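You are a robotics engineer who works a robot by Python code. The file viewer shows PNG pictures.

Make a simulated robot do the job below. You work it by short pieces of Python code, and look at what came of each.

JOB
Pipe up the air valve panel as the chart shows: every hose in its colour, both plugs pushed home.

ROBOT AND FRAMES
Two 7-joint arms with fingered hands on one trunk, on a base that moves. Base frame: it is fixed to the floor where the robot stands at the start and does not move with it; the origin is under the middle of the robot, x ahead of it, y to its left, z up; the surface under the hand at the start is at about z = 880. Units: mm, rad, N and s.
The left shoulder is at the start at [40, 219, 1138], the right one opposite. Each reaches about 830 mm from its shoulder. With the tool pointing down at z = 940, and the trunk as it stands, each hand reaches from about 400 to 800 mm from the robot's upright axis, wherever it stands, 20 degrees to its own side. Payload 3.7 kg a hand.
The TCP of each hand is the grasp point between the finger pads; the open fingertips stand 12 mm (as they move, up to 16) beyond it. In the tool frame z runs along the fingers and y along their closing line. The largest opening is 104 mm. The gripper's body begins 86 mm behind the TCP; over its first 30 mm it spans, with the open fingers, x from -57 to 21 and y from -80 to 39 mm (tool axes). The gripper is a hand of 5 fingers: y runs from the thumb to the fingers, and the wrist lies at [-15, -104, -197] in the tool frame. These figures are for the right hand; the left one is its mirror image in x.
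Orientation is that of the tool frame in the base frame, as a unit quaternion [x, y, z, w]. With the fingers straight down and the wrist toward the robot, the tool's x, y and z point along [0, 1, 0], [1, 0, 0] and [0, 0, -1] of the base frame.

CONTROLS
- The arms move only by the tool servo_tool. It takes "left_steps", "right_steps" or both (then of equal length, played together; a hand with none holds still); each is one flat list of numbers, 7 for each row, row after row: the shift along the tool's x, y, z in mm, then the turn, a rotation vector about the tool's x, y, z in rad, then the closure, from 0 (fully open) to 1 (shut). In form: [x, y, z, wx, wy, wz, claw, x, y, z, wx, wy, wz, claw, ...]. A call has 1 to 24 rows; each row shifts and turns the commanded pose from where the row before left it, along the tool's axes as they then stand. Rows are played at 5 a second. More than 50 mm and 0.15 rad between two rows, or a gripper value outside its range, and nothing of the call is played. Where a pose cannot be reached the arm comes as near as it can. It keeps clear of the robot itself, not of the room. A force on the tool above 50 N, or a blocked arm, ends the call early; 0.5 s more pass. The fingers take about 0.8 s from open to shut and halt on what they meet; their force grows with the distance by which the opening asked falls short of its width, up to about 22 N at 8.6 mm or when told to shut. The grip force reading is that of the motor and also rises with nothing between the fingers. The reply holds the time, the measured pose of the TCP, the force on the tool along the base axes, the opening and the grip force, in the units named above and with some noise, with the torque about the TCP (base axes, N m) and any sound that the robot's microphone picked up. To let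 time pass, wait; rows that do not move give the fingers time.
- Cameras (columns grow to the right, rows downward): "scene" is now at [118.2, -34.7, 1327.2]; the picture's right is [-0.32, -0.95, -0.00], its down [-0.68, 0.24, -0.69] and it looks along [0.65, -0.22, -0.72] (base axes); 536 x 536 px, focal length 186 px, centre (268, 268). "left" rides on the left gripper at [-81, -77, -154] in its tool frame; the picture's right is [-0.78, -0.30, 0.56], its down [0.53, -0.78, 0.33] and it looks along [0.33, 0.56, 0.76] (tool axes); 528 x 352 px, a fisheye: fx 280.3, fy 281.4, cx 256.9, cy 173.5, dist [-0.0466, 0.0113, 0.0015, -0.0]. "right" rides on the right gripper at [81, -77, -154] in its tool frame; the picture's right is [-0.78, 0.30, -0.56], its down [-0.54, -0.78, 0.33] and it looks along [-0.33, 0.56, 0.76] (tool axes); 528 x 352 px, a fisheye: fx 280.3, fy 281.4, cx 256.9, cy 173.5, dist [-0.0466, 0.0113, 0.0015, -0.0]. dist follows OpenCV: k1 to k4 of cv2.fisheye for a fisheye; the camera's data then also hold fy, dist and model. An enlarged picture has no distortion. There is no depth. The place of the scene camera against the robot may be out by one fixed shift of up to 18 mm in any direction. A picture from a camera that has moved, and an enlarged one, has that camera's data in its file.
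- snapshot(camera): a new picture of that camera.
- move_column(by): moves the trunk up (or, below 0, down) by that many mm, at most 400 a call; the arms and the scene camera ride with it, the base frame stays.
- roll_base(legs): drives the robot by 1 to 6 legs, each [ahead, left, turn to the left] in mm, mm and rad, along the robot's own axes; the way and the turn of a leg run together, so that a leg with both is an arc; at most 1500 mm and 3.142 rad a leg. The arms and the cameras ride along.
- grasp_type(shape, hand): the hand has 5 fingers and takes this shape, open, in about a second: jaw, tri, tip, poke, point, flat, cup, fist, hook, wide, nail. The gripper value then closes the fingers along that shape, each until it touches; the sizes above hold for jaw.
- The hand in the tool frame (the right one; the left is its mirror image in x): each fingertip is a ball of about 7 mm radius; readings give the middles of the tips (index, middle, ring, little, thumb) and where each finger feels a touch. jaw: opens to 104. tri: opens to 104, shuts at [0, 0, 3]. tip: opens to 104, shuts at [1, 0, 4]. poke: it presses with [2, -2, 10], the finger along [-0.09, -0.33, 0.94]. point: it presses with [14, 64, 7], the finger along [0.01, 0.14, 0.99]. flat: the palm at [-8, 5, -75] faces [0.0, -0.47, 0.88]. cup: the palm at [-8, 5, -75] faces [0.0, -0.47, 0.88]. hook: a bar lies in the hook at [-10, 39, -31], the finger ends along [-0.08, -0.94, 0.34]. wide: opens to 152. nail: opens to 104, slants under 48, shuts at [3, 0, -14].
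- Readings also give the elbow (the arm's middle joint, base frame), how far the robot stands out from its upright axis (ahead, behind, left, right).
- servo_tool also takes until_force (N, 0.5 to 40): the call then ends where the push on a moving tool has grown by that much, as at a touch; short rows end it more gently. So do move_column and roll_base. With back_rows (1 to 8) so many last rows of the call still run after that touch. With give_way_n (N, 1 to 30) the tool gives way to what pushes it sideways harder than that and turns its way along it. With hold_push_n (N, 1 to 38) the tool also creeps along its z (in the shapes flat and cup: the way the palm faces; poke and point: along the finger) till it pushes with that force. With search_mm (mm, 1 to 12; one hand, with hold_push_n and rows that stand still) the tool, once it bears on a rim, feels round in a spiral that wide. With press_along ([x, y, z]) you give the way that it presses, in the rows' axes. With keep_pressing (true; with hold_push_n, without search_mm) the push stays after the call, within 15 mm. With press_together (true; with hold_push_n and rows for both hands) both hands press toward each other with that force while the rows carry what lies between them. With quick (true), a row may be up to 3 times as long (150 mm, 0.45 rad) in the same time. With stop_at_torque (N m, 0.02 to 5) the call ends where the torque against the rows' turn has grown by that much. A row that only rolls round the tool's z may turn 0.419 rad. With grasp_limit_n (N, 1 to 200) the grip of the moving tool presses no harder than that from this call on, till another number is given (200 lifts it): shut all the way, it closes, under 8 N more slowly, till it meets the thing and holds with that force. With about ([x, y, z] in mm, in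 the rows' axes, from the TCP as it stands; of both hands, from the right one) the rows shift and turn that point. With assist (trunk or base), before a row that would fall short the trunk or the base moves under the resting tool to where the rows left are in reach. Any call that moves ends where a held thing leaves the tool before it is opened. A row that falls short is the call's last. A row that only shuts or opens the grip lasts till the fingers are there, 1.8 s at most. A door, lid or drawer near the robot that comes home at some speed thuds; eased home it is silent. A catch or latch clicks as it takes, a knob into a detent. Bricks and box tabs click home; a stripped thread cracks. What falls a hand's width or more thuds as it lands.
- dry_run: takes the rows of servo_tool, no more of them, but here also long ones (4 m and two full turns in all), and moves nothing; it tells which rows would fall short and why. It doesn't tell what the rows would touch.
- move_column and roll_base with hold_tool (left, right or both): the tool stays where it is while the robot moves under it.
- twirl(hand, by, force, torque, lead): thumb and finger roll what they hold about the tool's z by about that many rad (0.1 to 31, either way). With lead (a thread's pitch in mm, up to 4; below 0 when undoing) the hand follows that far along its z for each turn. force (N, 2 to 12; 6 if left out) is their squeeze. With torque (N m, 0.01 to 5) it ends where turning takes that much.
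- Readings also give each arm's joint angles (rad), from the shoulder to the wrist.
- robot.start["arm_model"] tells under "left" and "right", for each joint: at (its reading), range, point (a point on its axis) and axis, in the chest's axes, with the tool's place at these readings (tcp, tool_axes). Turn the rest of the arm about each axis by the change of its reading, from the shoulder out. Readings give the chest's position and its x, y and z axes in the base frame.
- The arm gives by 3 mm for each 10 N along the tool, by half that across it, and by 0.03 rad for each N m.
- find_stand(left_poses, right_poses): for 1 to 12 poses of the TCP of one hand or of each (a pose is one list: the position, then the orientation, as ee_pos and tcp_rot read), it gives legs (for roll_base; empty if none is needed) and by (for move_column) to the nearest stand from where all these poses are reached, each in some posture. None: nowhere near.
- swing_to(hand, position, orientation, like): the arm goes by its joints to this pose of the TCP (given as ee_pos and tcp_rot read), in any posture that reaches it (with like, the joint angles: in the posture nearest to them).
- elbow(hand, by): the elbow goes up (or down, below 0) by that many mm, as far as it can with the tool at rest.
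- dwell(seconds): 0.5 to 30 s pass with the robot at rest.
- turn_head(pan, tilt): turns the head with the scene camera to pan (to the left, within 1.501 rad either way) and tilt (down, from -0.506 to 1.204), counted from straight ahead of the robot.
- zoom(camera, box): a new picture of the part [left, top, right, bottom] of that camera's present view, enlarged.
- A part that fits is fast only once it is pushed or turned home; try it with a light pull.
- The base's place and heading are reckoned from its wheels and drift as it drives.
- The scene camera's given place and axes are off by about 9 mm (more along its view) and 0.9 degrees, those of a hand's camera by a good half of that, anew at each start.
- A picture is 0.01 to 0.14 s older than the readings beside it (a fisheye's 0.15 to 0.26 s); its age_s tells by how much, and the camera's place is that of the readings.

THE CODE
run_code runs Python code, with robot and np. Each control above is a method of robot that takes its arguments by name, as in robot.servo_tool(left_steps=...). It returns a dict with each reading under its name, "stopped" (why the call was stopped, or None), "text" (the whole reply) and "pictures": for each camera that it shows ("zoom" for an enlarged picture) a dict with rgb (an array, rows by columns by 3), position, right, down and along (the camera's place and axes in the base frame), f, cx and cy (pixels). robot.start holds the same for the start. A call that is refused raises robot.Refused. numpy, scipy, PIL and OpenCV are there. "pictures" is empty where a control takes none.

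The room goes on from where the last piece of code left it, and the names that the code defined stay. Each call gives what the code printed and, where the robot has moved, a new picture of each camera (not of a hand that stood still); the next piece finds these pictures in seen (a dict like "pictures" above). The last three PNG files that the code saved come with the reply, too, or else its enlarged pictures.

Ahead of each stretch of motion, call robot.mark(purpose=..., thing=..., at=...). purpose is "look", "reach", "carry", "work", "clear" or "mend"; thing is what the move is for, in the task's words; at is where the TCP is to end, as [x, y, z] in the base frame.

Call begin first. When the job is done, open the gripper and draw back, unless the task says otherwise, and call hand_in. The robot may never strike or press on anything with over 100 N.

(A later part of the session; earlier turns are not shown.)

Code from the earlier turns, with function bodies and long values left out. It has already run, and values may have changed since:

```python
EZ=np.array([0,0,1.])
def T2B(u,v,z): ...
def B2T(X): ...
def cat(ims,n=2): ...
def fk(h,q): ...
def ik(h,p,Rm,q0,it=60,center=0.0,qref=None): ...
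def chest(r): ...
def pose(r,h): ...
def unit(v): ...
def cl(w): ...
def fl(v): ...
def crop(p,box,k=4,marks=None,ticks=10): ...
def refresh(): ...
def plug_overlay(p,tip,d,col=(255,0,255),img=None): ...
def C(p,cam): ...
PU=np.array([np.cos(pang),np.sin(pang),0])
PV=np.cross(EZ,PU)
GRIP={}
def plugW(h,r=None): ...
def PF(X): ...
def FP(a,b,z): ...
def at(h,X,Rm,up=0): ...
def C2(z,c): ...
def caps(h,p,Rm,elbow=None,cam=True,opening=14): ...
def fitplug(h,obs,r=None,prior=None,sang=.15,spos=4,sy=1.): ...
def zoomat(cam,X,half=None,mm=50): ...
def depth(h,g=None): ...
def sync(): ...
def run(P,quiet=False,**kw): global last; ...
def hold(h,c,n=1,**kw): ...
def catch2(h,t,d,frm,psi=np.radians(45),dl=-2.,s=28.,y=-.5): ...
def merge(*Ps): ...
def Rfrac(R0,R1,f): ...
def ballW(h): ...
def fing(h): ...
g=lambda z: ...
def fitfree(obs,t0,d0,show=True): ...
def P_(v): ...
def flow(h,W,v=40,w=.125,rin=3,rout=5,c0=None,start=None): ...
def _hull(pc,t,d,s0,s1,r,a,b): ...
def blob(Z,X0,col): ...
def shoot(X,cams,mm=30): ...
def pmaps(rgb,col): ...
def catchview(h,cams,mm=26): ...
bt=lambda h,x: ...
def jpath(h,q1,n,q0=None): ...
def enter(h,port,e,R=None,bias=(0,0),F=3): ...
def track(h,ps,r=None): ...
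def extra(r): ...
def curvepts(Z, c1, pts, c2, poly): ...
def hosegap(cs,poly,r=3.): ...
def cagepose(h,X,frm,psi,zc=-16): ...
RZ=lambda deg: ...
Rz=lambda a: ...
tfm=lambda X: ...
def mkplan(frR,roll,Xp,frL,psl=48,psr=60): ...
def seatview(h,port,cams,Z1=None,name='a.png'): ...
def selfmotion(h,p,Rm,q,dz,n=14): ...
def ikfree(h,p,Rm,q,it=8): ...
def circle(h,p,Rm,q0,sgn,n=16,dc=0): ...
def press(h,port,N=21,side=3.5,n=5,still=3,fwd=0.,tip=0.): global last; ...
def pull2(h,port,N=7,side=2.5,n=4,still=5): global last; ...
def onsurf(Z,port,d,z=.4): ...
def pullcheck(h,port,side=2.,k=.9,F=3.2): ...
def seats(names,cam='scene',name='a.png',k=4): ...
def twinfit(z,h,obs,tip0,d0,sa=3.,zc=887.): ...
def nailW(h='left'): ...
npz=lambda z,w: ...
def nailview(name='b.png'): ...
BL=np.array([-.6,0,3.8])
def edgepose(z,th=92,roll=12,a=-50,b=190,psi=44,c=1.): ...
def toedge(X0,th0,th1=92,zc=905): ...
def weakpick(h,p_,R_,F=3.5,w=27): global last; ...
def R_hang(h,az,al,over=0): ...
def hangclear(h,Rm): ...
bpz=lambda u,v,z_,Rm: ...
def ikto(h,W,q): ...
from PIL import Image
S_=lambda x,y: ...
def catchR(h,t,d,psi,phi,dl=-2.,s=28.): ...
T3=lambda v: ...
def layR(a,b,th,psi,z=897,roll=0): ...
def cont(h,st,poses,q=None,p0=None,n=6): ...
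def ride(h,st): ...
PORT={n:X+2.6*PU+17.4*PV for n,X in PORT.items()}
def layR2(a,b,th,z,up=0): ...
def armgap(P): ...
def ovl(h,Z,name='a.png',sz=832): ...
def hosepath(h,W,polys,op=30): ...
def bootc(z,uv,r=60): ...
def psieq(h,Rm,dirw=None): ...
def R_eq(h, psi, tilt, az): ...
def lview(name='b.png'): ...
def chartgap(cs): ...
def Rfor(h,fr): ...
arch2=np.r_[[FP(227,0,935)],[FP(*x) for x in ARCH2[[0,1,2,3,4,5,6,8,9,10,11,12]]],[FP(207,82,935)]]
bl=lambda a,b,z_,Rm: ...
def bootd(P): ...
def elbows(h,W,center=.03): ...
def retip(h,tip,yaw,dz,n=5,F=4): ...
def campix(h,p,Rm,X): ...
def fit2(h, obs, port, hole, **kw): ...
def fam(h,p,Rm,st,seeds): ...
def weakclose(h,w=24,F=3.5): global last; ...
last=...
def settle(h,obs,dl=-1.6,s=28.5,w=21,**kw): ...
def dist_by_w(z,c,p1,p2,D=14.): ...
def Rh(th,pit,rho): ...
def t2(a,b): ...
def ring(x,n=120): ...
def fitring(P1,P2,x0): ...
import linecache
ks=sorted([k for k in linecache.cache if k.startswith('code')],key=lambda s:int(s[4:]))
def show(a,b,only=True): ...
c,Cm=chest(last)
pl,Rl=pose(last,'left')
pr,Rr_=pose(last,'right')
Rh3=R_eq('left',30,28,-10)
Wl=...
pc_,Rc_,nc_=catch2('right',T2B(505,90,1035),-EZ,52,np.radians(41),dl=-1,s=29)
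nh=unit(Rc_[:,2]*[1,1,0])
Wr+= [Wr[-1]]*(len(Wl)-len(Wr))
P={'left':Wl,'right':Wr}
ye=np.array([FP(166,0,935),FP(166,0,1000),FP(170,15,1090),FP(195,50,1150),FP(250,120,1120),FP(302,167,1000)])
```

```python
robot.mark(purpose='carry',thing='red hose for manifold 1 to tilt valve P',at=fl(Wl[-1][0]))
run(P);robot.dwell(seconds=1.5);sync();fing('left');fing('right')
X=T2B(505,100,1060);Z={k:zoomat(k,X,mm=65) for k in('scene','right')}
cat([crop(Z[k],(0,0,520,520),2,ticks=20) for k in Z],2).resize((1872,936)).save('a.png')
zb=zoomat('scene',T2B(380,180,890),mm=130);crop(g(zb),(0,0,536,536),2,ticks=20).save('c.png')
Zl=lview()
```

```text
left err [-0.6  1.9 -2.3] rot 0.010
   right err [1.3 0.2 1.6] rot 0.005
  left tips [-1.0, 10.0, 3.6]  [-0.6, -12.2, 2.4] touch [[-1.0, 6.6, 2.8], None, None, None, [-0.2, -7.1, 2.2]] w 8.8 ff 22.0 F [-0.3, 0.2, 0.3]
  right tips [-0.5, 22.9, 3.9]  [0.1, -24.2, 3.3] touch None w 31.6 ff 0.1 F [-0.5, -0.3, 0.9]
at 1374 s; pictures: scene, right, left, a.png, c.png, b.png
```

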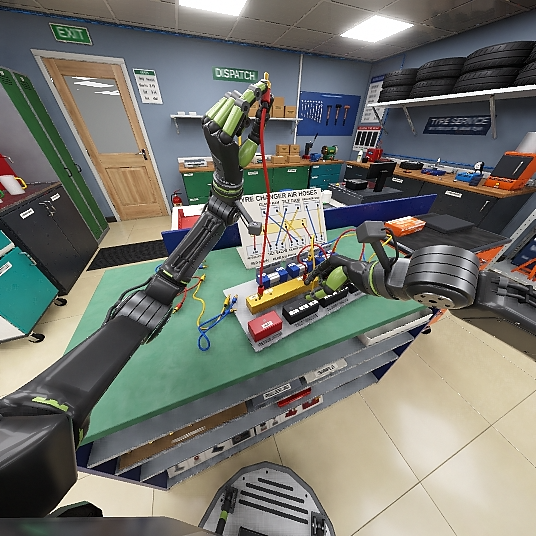

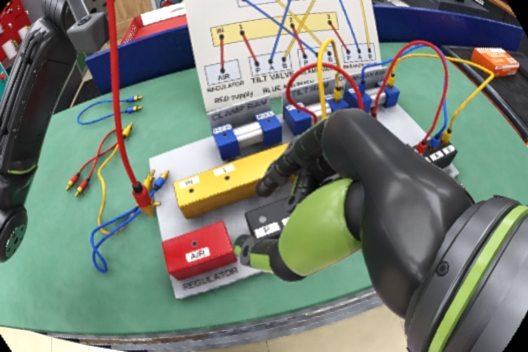

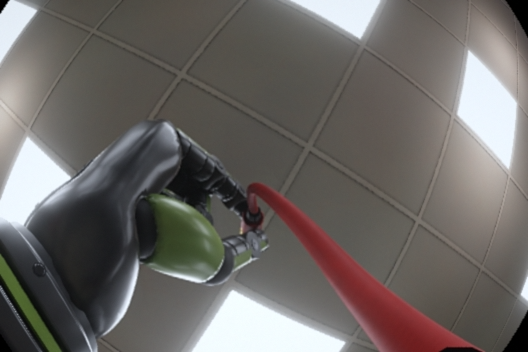

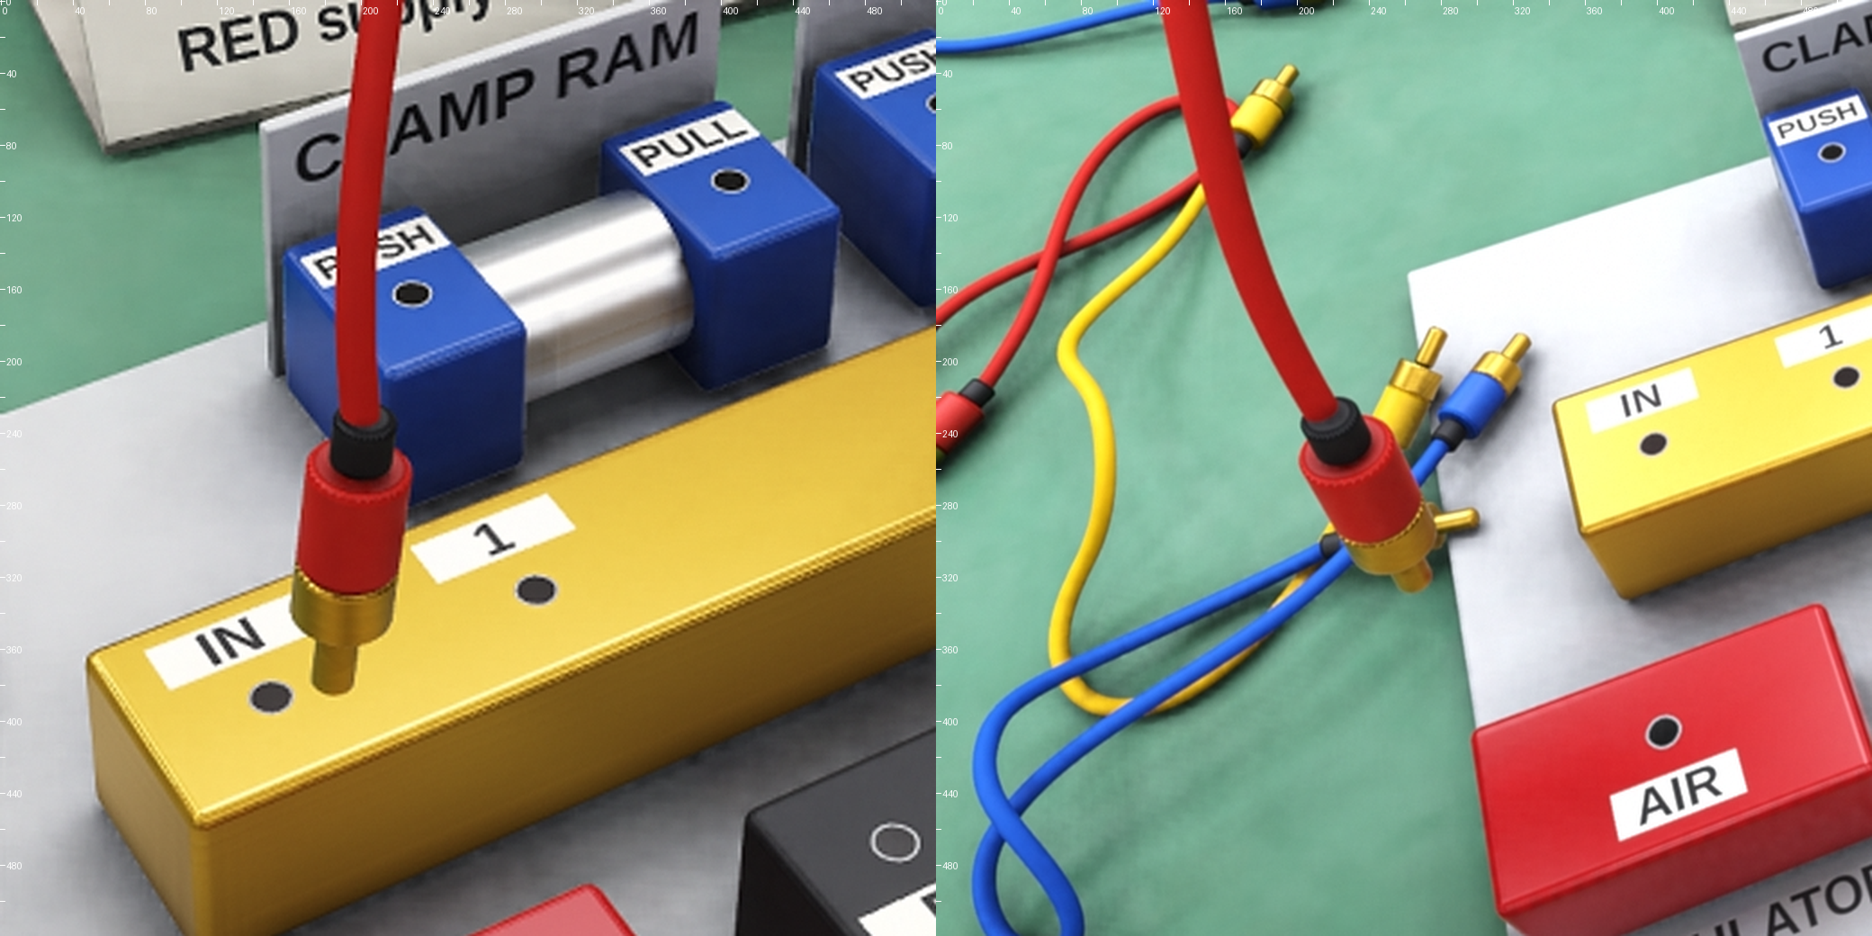

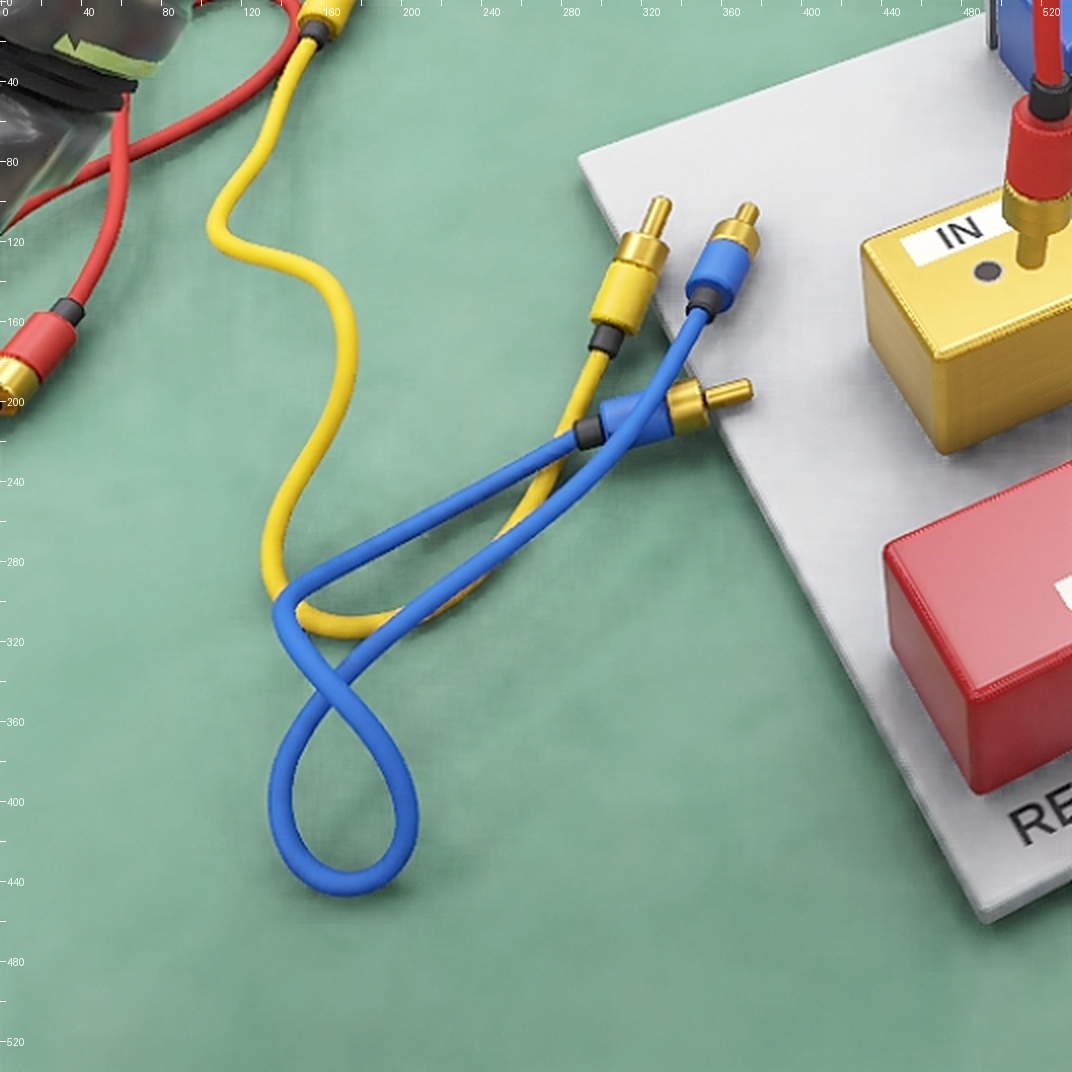

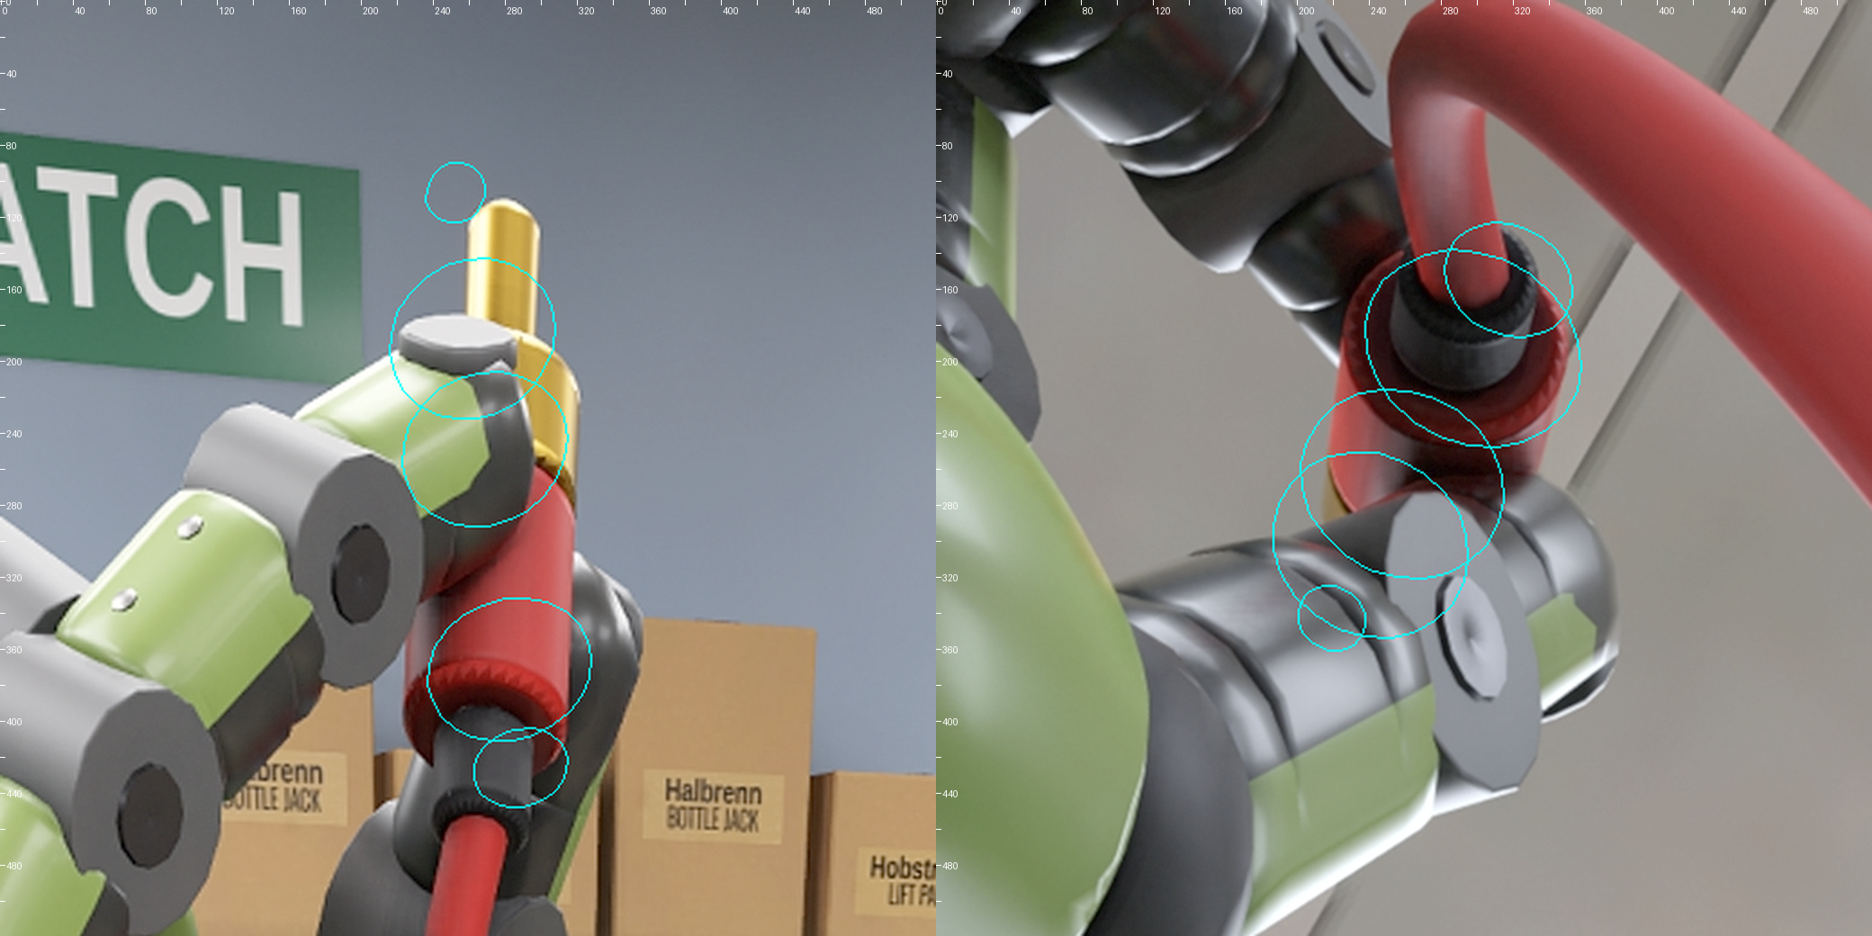

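```python
fitplug('left',[(Zl['scene'],'scene',0,(279.5,121)),(Zl['scene'],'scene',47,(267,453)),(Zl['left'],'left',47,(294,164)),(Zl['left'],'left',40,(289,189))],sy=1.5,spos=3,sang=.3);depth('left')
t,d=fitfree([(Z['scene'],'scene',0,(185,379),.4),(Z['scene'],'scene',47,(202,238),.4),(Z['right'],'right',0,(265.5,320),.4),(Z['right'],'right',47,(220.5,234),.4)],T2B(490,100,1040),-EZ);print(B2T(t))
refresh();Z2={k:zoomat(k,X,mm=65) for k in('scene','right')};print([float(np.abs(Z2[k]['rgb'].astype(int)-Z[k]['rgb']).mean().round(1)) for k in Z])
p1,R1,n1=catch2('right',t,d,50,np.radians(41),dl=-1,s=29);nh=n1
print(T3(n1),B2T(p1),np.degrees(np.arcsin(-R1[2,2])))
W=flow('right',[(p1-40*n1+4*EZ,R1,cl(30)),(p1-14*n1,R1,cl(28))],v=16,w=.08,rin=2,rout=4);track('right',W);print(armgap({'right':W}))
```

```text
left tip [18.8 -1.8 22.1] centre [-1.7 -1.1  0.3] y0 -0.7 psi 43.2 side -1.4 res/sigma [ 0.  -0.   0.4 -0.  -0.3 -0.4 -0.5  0.2]
   left depth offset -1.6 (+ is outward), grip 26.7 from tip, y -1.2
tip [ -17.7   -6.  1031.5] dir [-0.1  0.  -1. ] res [-1.2  1.2  1.3 -0.6  1.2 -0.5 -1.3 -0.2]
[ 481.9   99.1 1031.5]
[0.8, 11.2]
[-0.8  0.5  0.1] [ 487.8   98.2 1062.5] 42.39370844460632
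  track right end [ 1.22  0.47 -1.15  2.13  0.78 -1.21  1.86] min margin 0.31 maxerr 0.0 elbow over table z 9999
[138, 135, 129, 123, 116, 107, 98, 91, 86, 85]
at 1374 s; pictures: 4491_zoom.png, 4492_zoom.png
```

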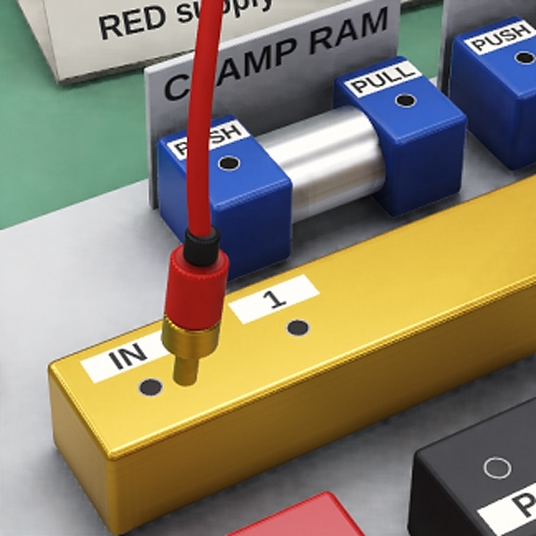

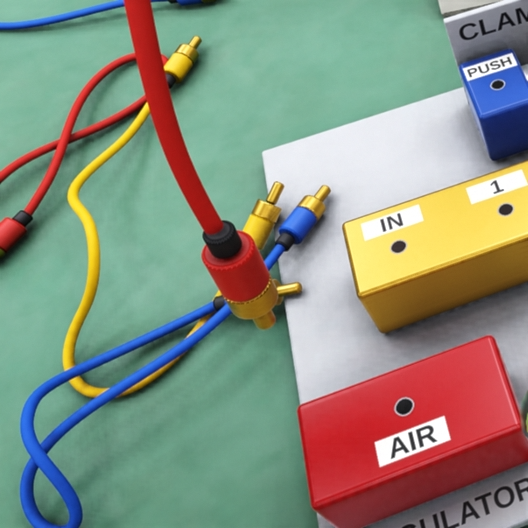

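```python
W=flow('right',[(p1-40*n1+4*EZ,R1,cl(30)),(p1-1.5*n1,R1,cl(25))],v=16,w=.08,rin=2,rout=5)
robot.mark(purpose='reach',thing='free plug of the red hose for tilt valve P',at=fl(p1))
run({'right':W+[W[-1]]});p,Rm=pose(last,'right');GRIP['right']=(Rm.T@(t-p),Rm.T@d);depth('right')
Z=catchview('right',('scene','right'))
```

```text
right err [-0.6  0.3 -1.8] rot 0.004
   right depth offset 0.1 (+ is outward), grip 27.1 from tip, y -0.5
  right tips [-0.2, 20.0, 3.4]  [0.2, -20.4, 2.8] touch None w 26.0 ff 0.0 F [-0.3, 0.2, 0.6]
at 1377 s; pictures: scene, right, a.png
```

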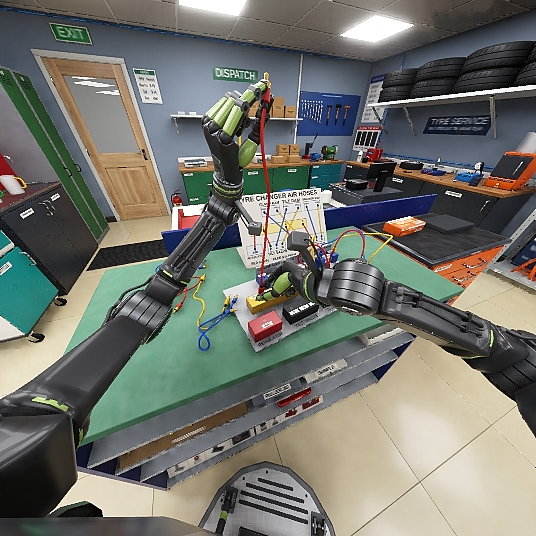

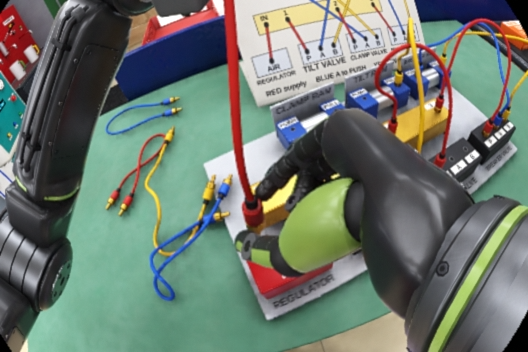

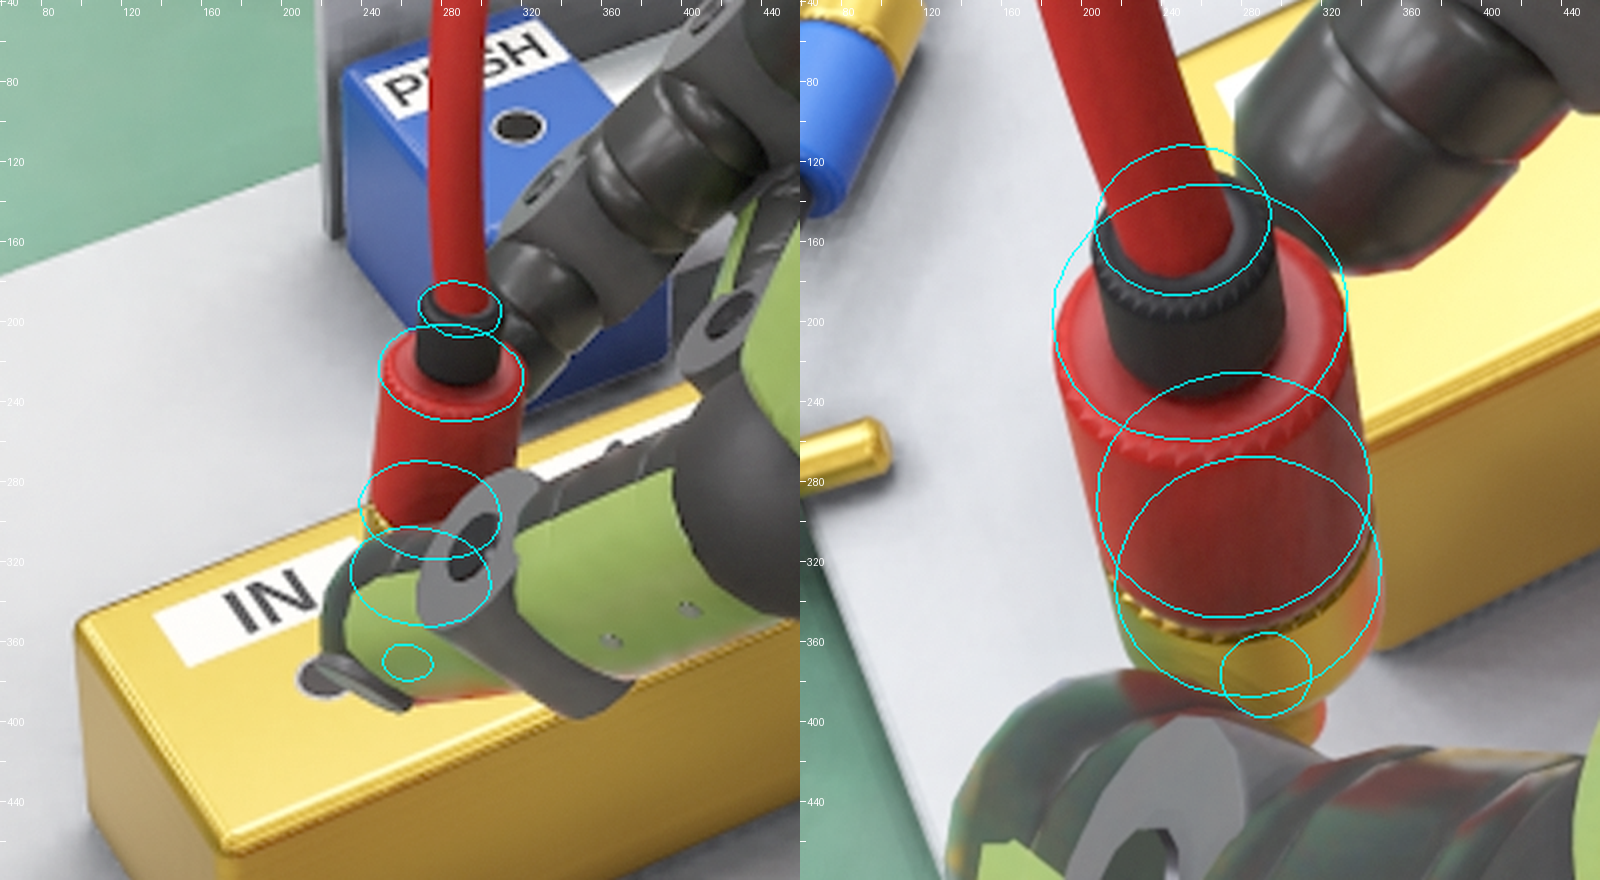

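```python
settle('right',[(Z['right'],'right',47,(251,159)),(Z['right'],'right',40,(260.5,207)),(Z['right'],'right',0,(298,396)),(Z['scene'],'scene',47,(290,195)),(Z['scene'],'scene',40,(286,227.5))],dl=-.9,s=28.5,w=21)
Z=catchview('right',('scene','right'))
```

```text
right tip [-17.8  -2.8  23.2] centre [ 2.3 -2.   1. ] y0 -0.2 psi 42.2 side -1.6 res/sigma [-0.1 -0.  -0.2 -0.5 -0.   0.1  0.   0.8  0.2 -0.5]
   right depth offset -0.6 (+ is outward), grip 26.9 from tip, y -2.1
mv [ 1.1 -1.2 -0.8]
   right depth offset -0.7 (+ is outward), grip 28.6 from tip, y -0.8
  right tips [-0.4, 17.7, 3.7]  [-1.4, -18.5, 3.2] touch None w 19.4 ff 0.1 F [0.2, 0.8, 0.1]
at 1378 s; pictures: scene, right, a.png
```

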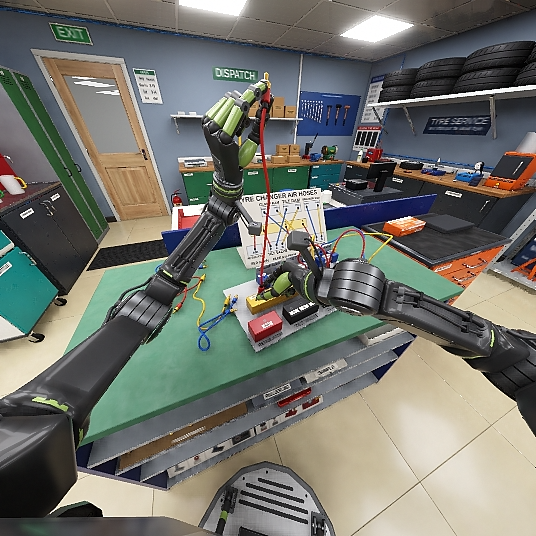

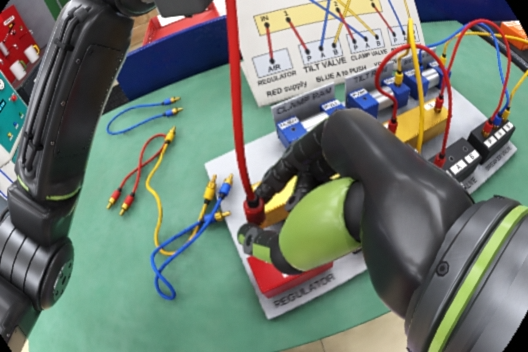

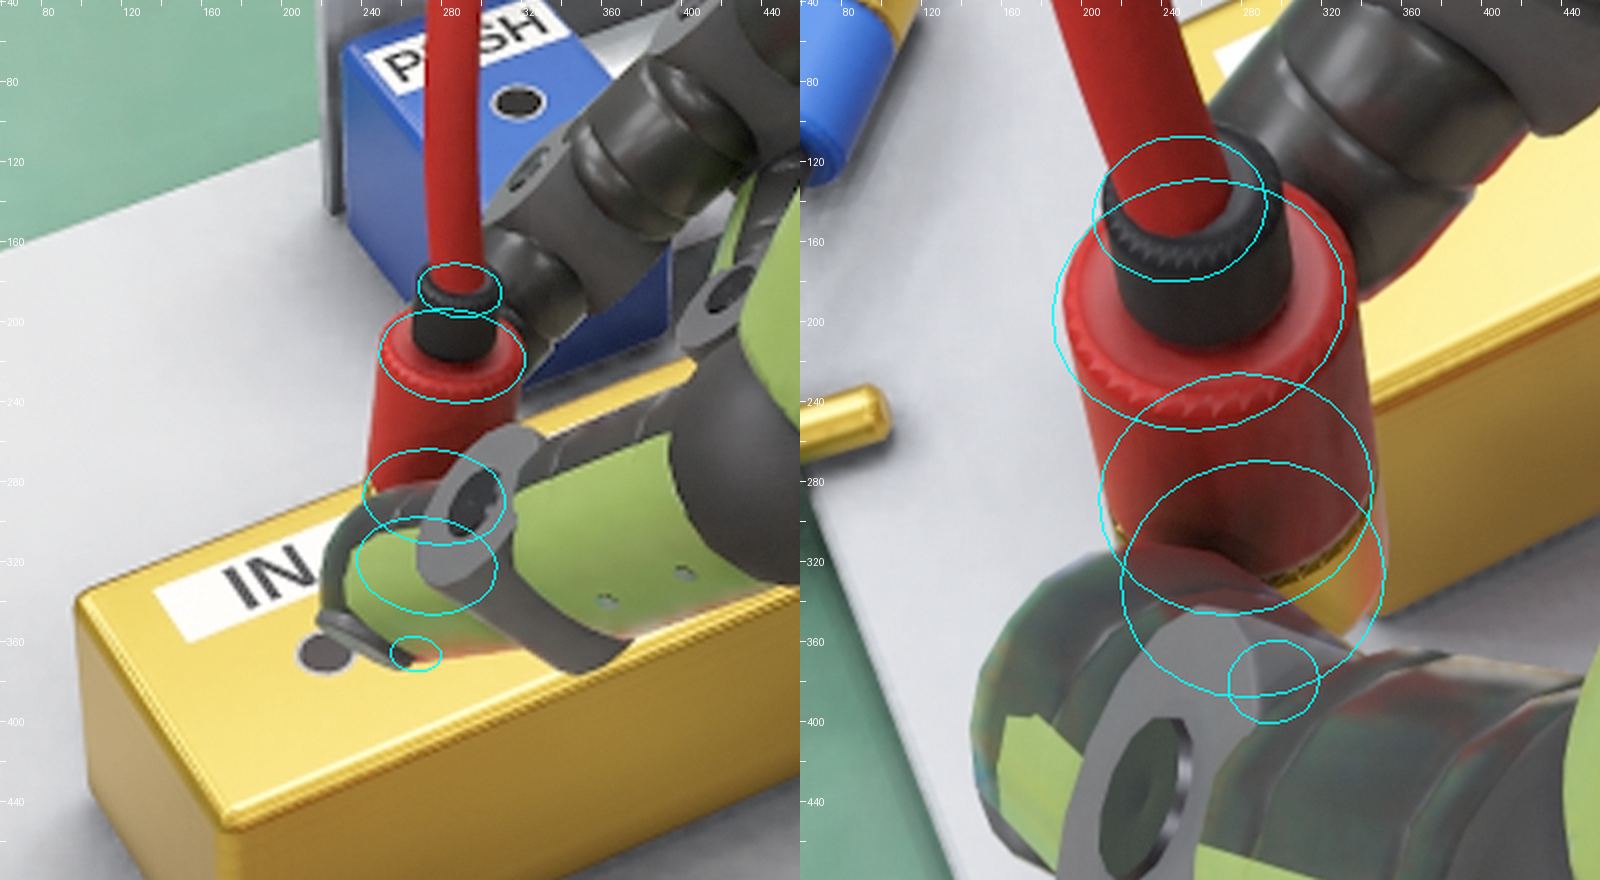

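```python
hold('right',1.,n=2,grasp_limit_n=200);Z=catchview('right',('scene','right'))
```

```text
right tips [0.7, 9.4, 4.5]  [0.3, -11.3, 3.6] touch [[0.2, 7.0, 3.5], None, None, None, [-1.0, -6.9, 2.6]] w 8.4 ff 21.8 F [0.3, -0.3, 0.4]
at 1379 s; pictures: scene, right, a.png
```

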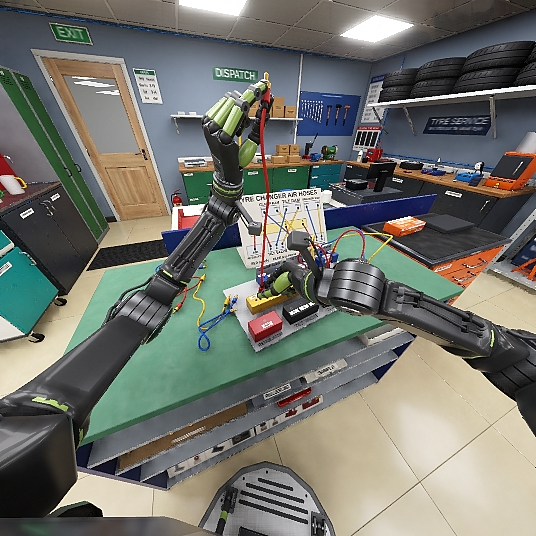

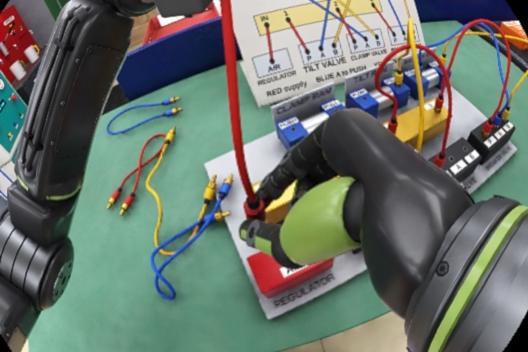

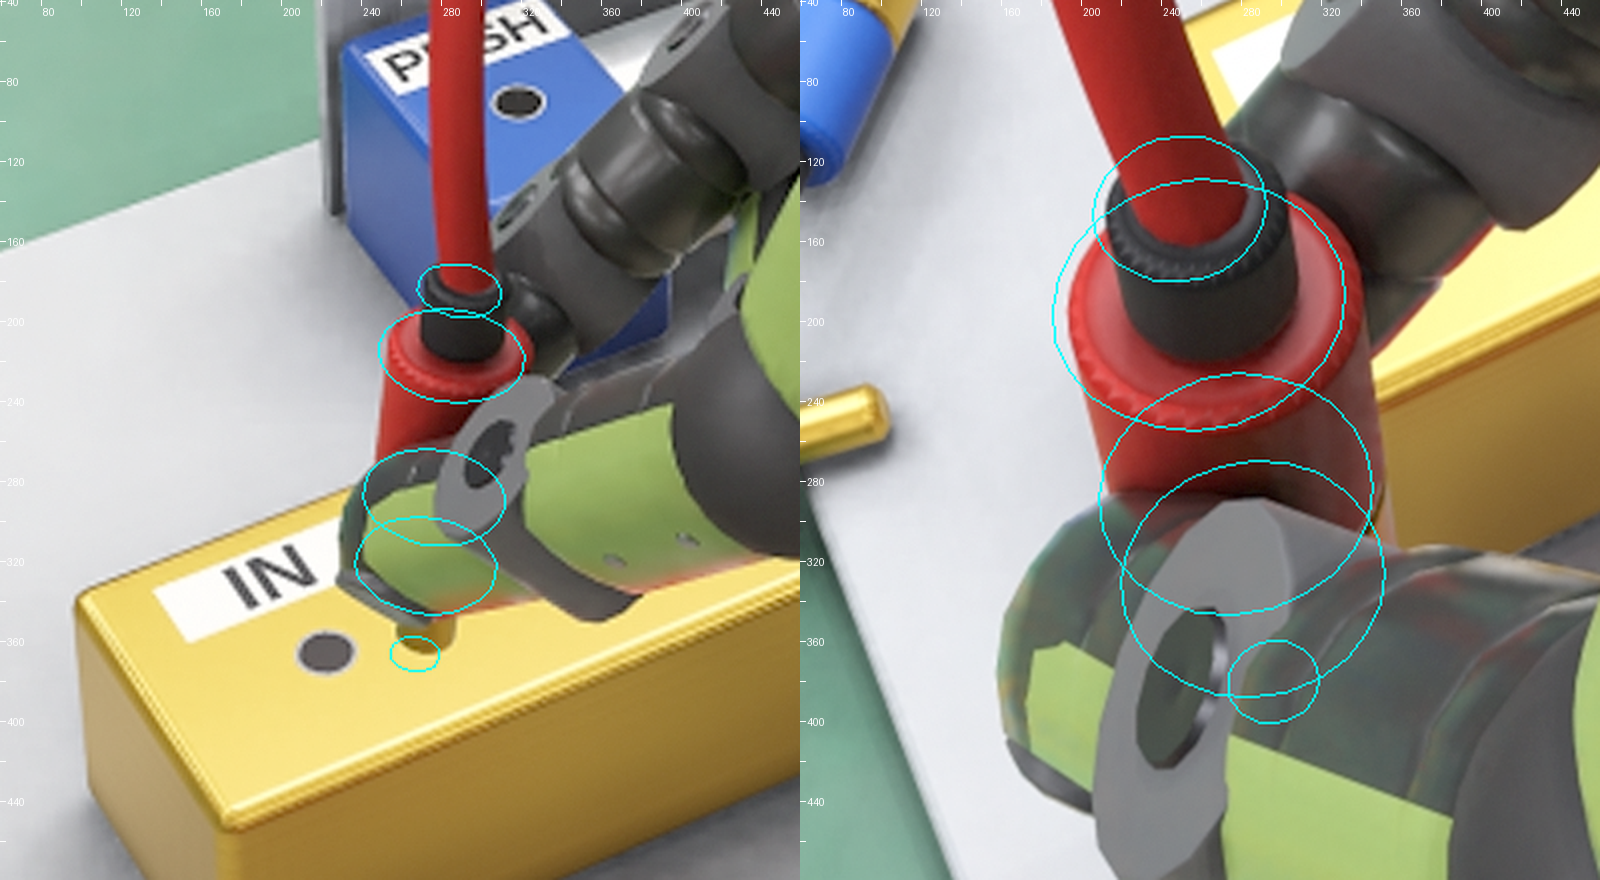

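```python
fitplug('right',[(Z['right'],'right',47,(257,143)),(Z['right'],'right',40,(267.5,193)),(Z['scene'],'scene',47,(291,183)),(Z['scene'],'scene',40,(290.5,215)),(Z['scene'],'scene',0,(273,359))],sy=1.5,spos=3,sang=.15);depth('right')
c,Cm=chest(last);RLf=Rfor('left',-103);RRf=Rfor('right',22);Rl0=pose(last,'left')[1];Rr0=pose(last,'right')[1]
Wt=at('left',PORT['M1'],RLf,130);print(np.round(last['left_joint angles'],2),PF(ballW('left')),PF(plugW('right')[0]))
for seed in([1.1,.35,-.8,1.3,.6,-1.,.9],[1.25,.4,-1.,1.3,.8,-1.,.7],[1.1,.6,-.8,1.6,.6,-1.,.9]):
    q1,e,er=ik('left',Cm.T@(Wt[0]-c),Cm.T@Wt[1],np.array(seed),it=60,center=0.);print(np.round(q1,2),round(e,1),B2T(c+Cm@fk('left',q1)[2][3]).round())
J=jpath('left',q1,8);print([PF(a+b@BL).round().astype(int).tolist() for a,b,_ in J]);print([np.round(-(b@GRIP['left'][1])@np.c_[PU,PV,EZ],1).tolist() for a,b,_ in J])
print(cont('left',(c,Cm),[at('left',PORT['M1'],RLf,-14)[:2]],q=q1,p0=Wt[:2]))
```

```text
right tip [-19.3   0.4  23.7] centre [ 0.9 -0.3  1.5] y0 -0.5 psi 42.3 side 1.3 res/sigma [-0.2  0.3 -0.3 -0.7  0.5  0.8 -0.3 -0.7  0.   0.1]
   right depth offset -1.3 (+ is outward), grip 28.1 from tip, y -0.3
[ 1.1  0.4 -0.6  1.4  0.3  1.1  0.3] [  19.9   31.9 1409.7] [ -16.3   -7.3 1032. ]
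[ 0.9  0.5 -0.6  2.   0.6 -1.6  1.6] 0.0 [ 183.  107. 1024.]
[ 1.1  0.6 -0.8  2.   0.6 -1.5  1.7] 0.0 [ 158.  123. 1057.]
[ 1.   0.5 -0.6  2.   0.6 -1.6  1.6] 0.0 [ 175.  112. 1033.]
[[64, 48, 1407], [103, 62, 1387], [132, 75, 1353], [151, 84, 1308], [155, 89, 1254], [144, 90, 1196], [116, 88, 1139], [72, 83, 1087]]
[[-0.5, -0.6, -0.6], [-0.7, -0.6, -0.3], [-0.8, -0.6, -0.0], [-0.7, -0.6, 0.3], [-0.6, -0.5, 0.6], [-0.4, -0.3, 0.8], [-0.2, -0.2, 1.0], [0.0, 0.0, 1.0]]
([0.48], array([ 0.7,  0.6, -0.8,  2. ,  0.3, -1.2,  1.7]))
at 1379 s; pictures: none, as the robot has not moved
```

```python
Wt=at('left',PORT['M1'],RLf,110);q1,e,er=ik('left',Cm.T@(Wt[0]-c),Cm.T@Wt[1],np.array([1.1,.6,-.8,2.,.6,-1.5,1.7]),it=60,center=0.)
J=jpath('left',q1,8);tg=[(40,42,1392),(62,55,1362),(80,68,1325),(92,80,1280),(98,88,1228),(96,90,1175),(85,87,1120),None]
Wp=[(bl(*x,b) if x else Wt) for (a,b,_),x in zip(J,tg)]
PL=flow('left',Wp[1::2]+[at('left',PORT['M1'],RLf,45)],v=34,w=.125,rin=2,rout=4)
PRa=flow('right',[at('right',FP(35,-22,930.5),Rfrac(Rr0,RRf,.4),112),at('right',FP(88,-14,930.5),Rfrac(Rr0,RRf,.9),80),at('right',PORT['P1'],RRf,30)],v=13,w=.05,rin=2,rout=4)
P=merge({'left':PL},{'right':PRa});print(len(PL),len(PRa));track('left',P['left']);track('right',P['right']);elbows('left',P['left'],0.);print(armgap(P));print(bootd(P));hosepath('left',P['left'][::2],[ye,arch2],op=14);hosepath('right',P['right'][::2],[ye,arch2],op=14)
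print(min(chartgap(caps('left',a,b)) for a,b,_ in P['left'][8:]))
```

```text
31 17
  track left end [ 0.73  0.53 -0.64  2.02  0.42 -1.38  1.57] min margin 0.47 maxerr 0.0 elbow over table z 979
  track right end [ 1.12  0.45 -1.25  2.05  0.4  -1.47  2.15] min margin 0.34 maxerr 0.0 elbow over table z 9999
[[ 231  201  170  147  137  137  145  166  186  175  161]
 [ 117  116  117  116  111  103   96   97  100   83   69]
 [1053 1043 1042 1043 1036 1021 1008 1006 1011  987  970]]
[75, 76, 83, 88, 93, 100, 103, 105, 107, 108, 109, 110, 111, 112, 114, 116, 116, 114, 110, 104, 98, 93, 90, 87, 83, 77, 67, 56, 50, 47, 47]
[317, 315, 310, 306, 301, 297, 293, 289, 284, 280, 274, 270, 265, 261, 257, 252, 246, 240, 233, 226, 219, 212, 206, 199, 191, 181, 169, 157, 150, 147, 146]
[[ 177  195  217  217  205  187  163  141  122  107   98   99  103  106
   108  109]
 [ 193  209  222  233  244  230  212  188  164  140  116   99   87   79
    85   90]
 [1007  999  995  996  996  995  989  977  966  956  952  957  960  948
   928  921]]
[[ 101  101   97   93   87   80   71   62   54   49   45   40   35   32
    30   29]
 [ 118  118  118  112  106   99   89   81   74   70   70   70   72   73
    74   75]
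 [1041 1044 1047 1050 1052 1054 1054 1051 1048 1044 1035 1024 1011 1002
   995  993]]
163.74638247195247
at 1379 s; pictures: none, as the robot has not moved
```

```python
robot.mark(purpose='carry',thing='red hose for manifold 1 to tilt valve P',at=fl(P['left'][-1][0]))
last=robot.elbow(hand='left',by=55);print(last['stopped'],extra(last));sync();c,Cm=chest(last);print(B2T(np.array(last['left_elbow'])))
PL=flow('left',Wp[1::2]+[at('left',PORT['M1'],RLf,40)],v=34,w=.125,rin=2,rout=4)
PRa=flow('right',[at('right',FP(35,-22,930.5),Rfrac(Rr0,RRf,.4),112),at('right',FP(88,-14,930.5),Rfrac(Rr0,RRf,.9),80),at('right',PORT['P1'],RRf,30)],v=13,w=.05,rin=2,rout=4)
P=merge({'left':PL},{'right':PRa});elbows('left',P['left'],0.);print(min(armgap(P)))
run(P);fing('left');fing('right');print(B2T(np.array(last['left_elbow'])),np.round(last['left_joint angles'],2))
X=plugW('left')[0]-25*plugW('left')[1];Zl={k:zoomat(k,X,mm=33) for k in('scene','right','left')}
cat([crop(g(dict(z,rgb=np.array(plug_overlay(C2(z,k) if k=='left' else C(z,k),*plugW('left'),col=(0,255,255))))),(100,40,420,480),2,ticks=20) for k,z in Zl.items()],3).save('a.png')
z=zoomat('scene',FP(80,40,1030),mm=170);Image.fromarray(z['rgb']).resize((900,900),Image.LANCZOS).save('b.png')
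```

```text
None []
[ 188.8  139.4 1113.7]
[[ 188  159  129  110  100   71   76  154  210  221]
 [ 140  139  136  132  127  129  120   45  -28   34]
 [1112 1107 1108 1105 1095 1161 1259 1410 1460 1417]]
46
  >> ['the left forearm leant on something, up to 29 N']
   left err [3.8 1.4 3.2] rot 0.007
   right err [ 1.6 -2.5 -0.4] rot 0.004
  left tips [-1.0, 10.0, 3.6]  [-0.6, -12.2, 2.4] touch [[-1.2, 5.9, 3.0], None, None, None, [0.3, -6.4, 2.1]] w 8.8 ff 22.4 F [0.2, 0.5, 0.3]
  right tips [1.0, 9.7, 3.9]  [1.3, -10.8, 2.8] touch [[1.0, 6.8, 4.2], None, None, None, [0.0, -7.3, 3.1]] w 7.9 ff 21.5 F [-0.5, -0.7, -0.5]
[186.7  46.7 942.1] [ 0.6  0.4 -0.5  2.   0.3 -1.4  1.4]
at 1390 s; pictures: scene, right, left, a.png, b.png
```

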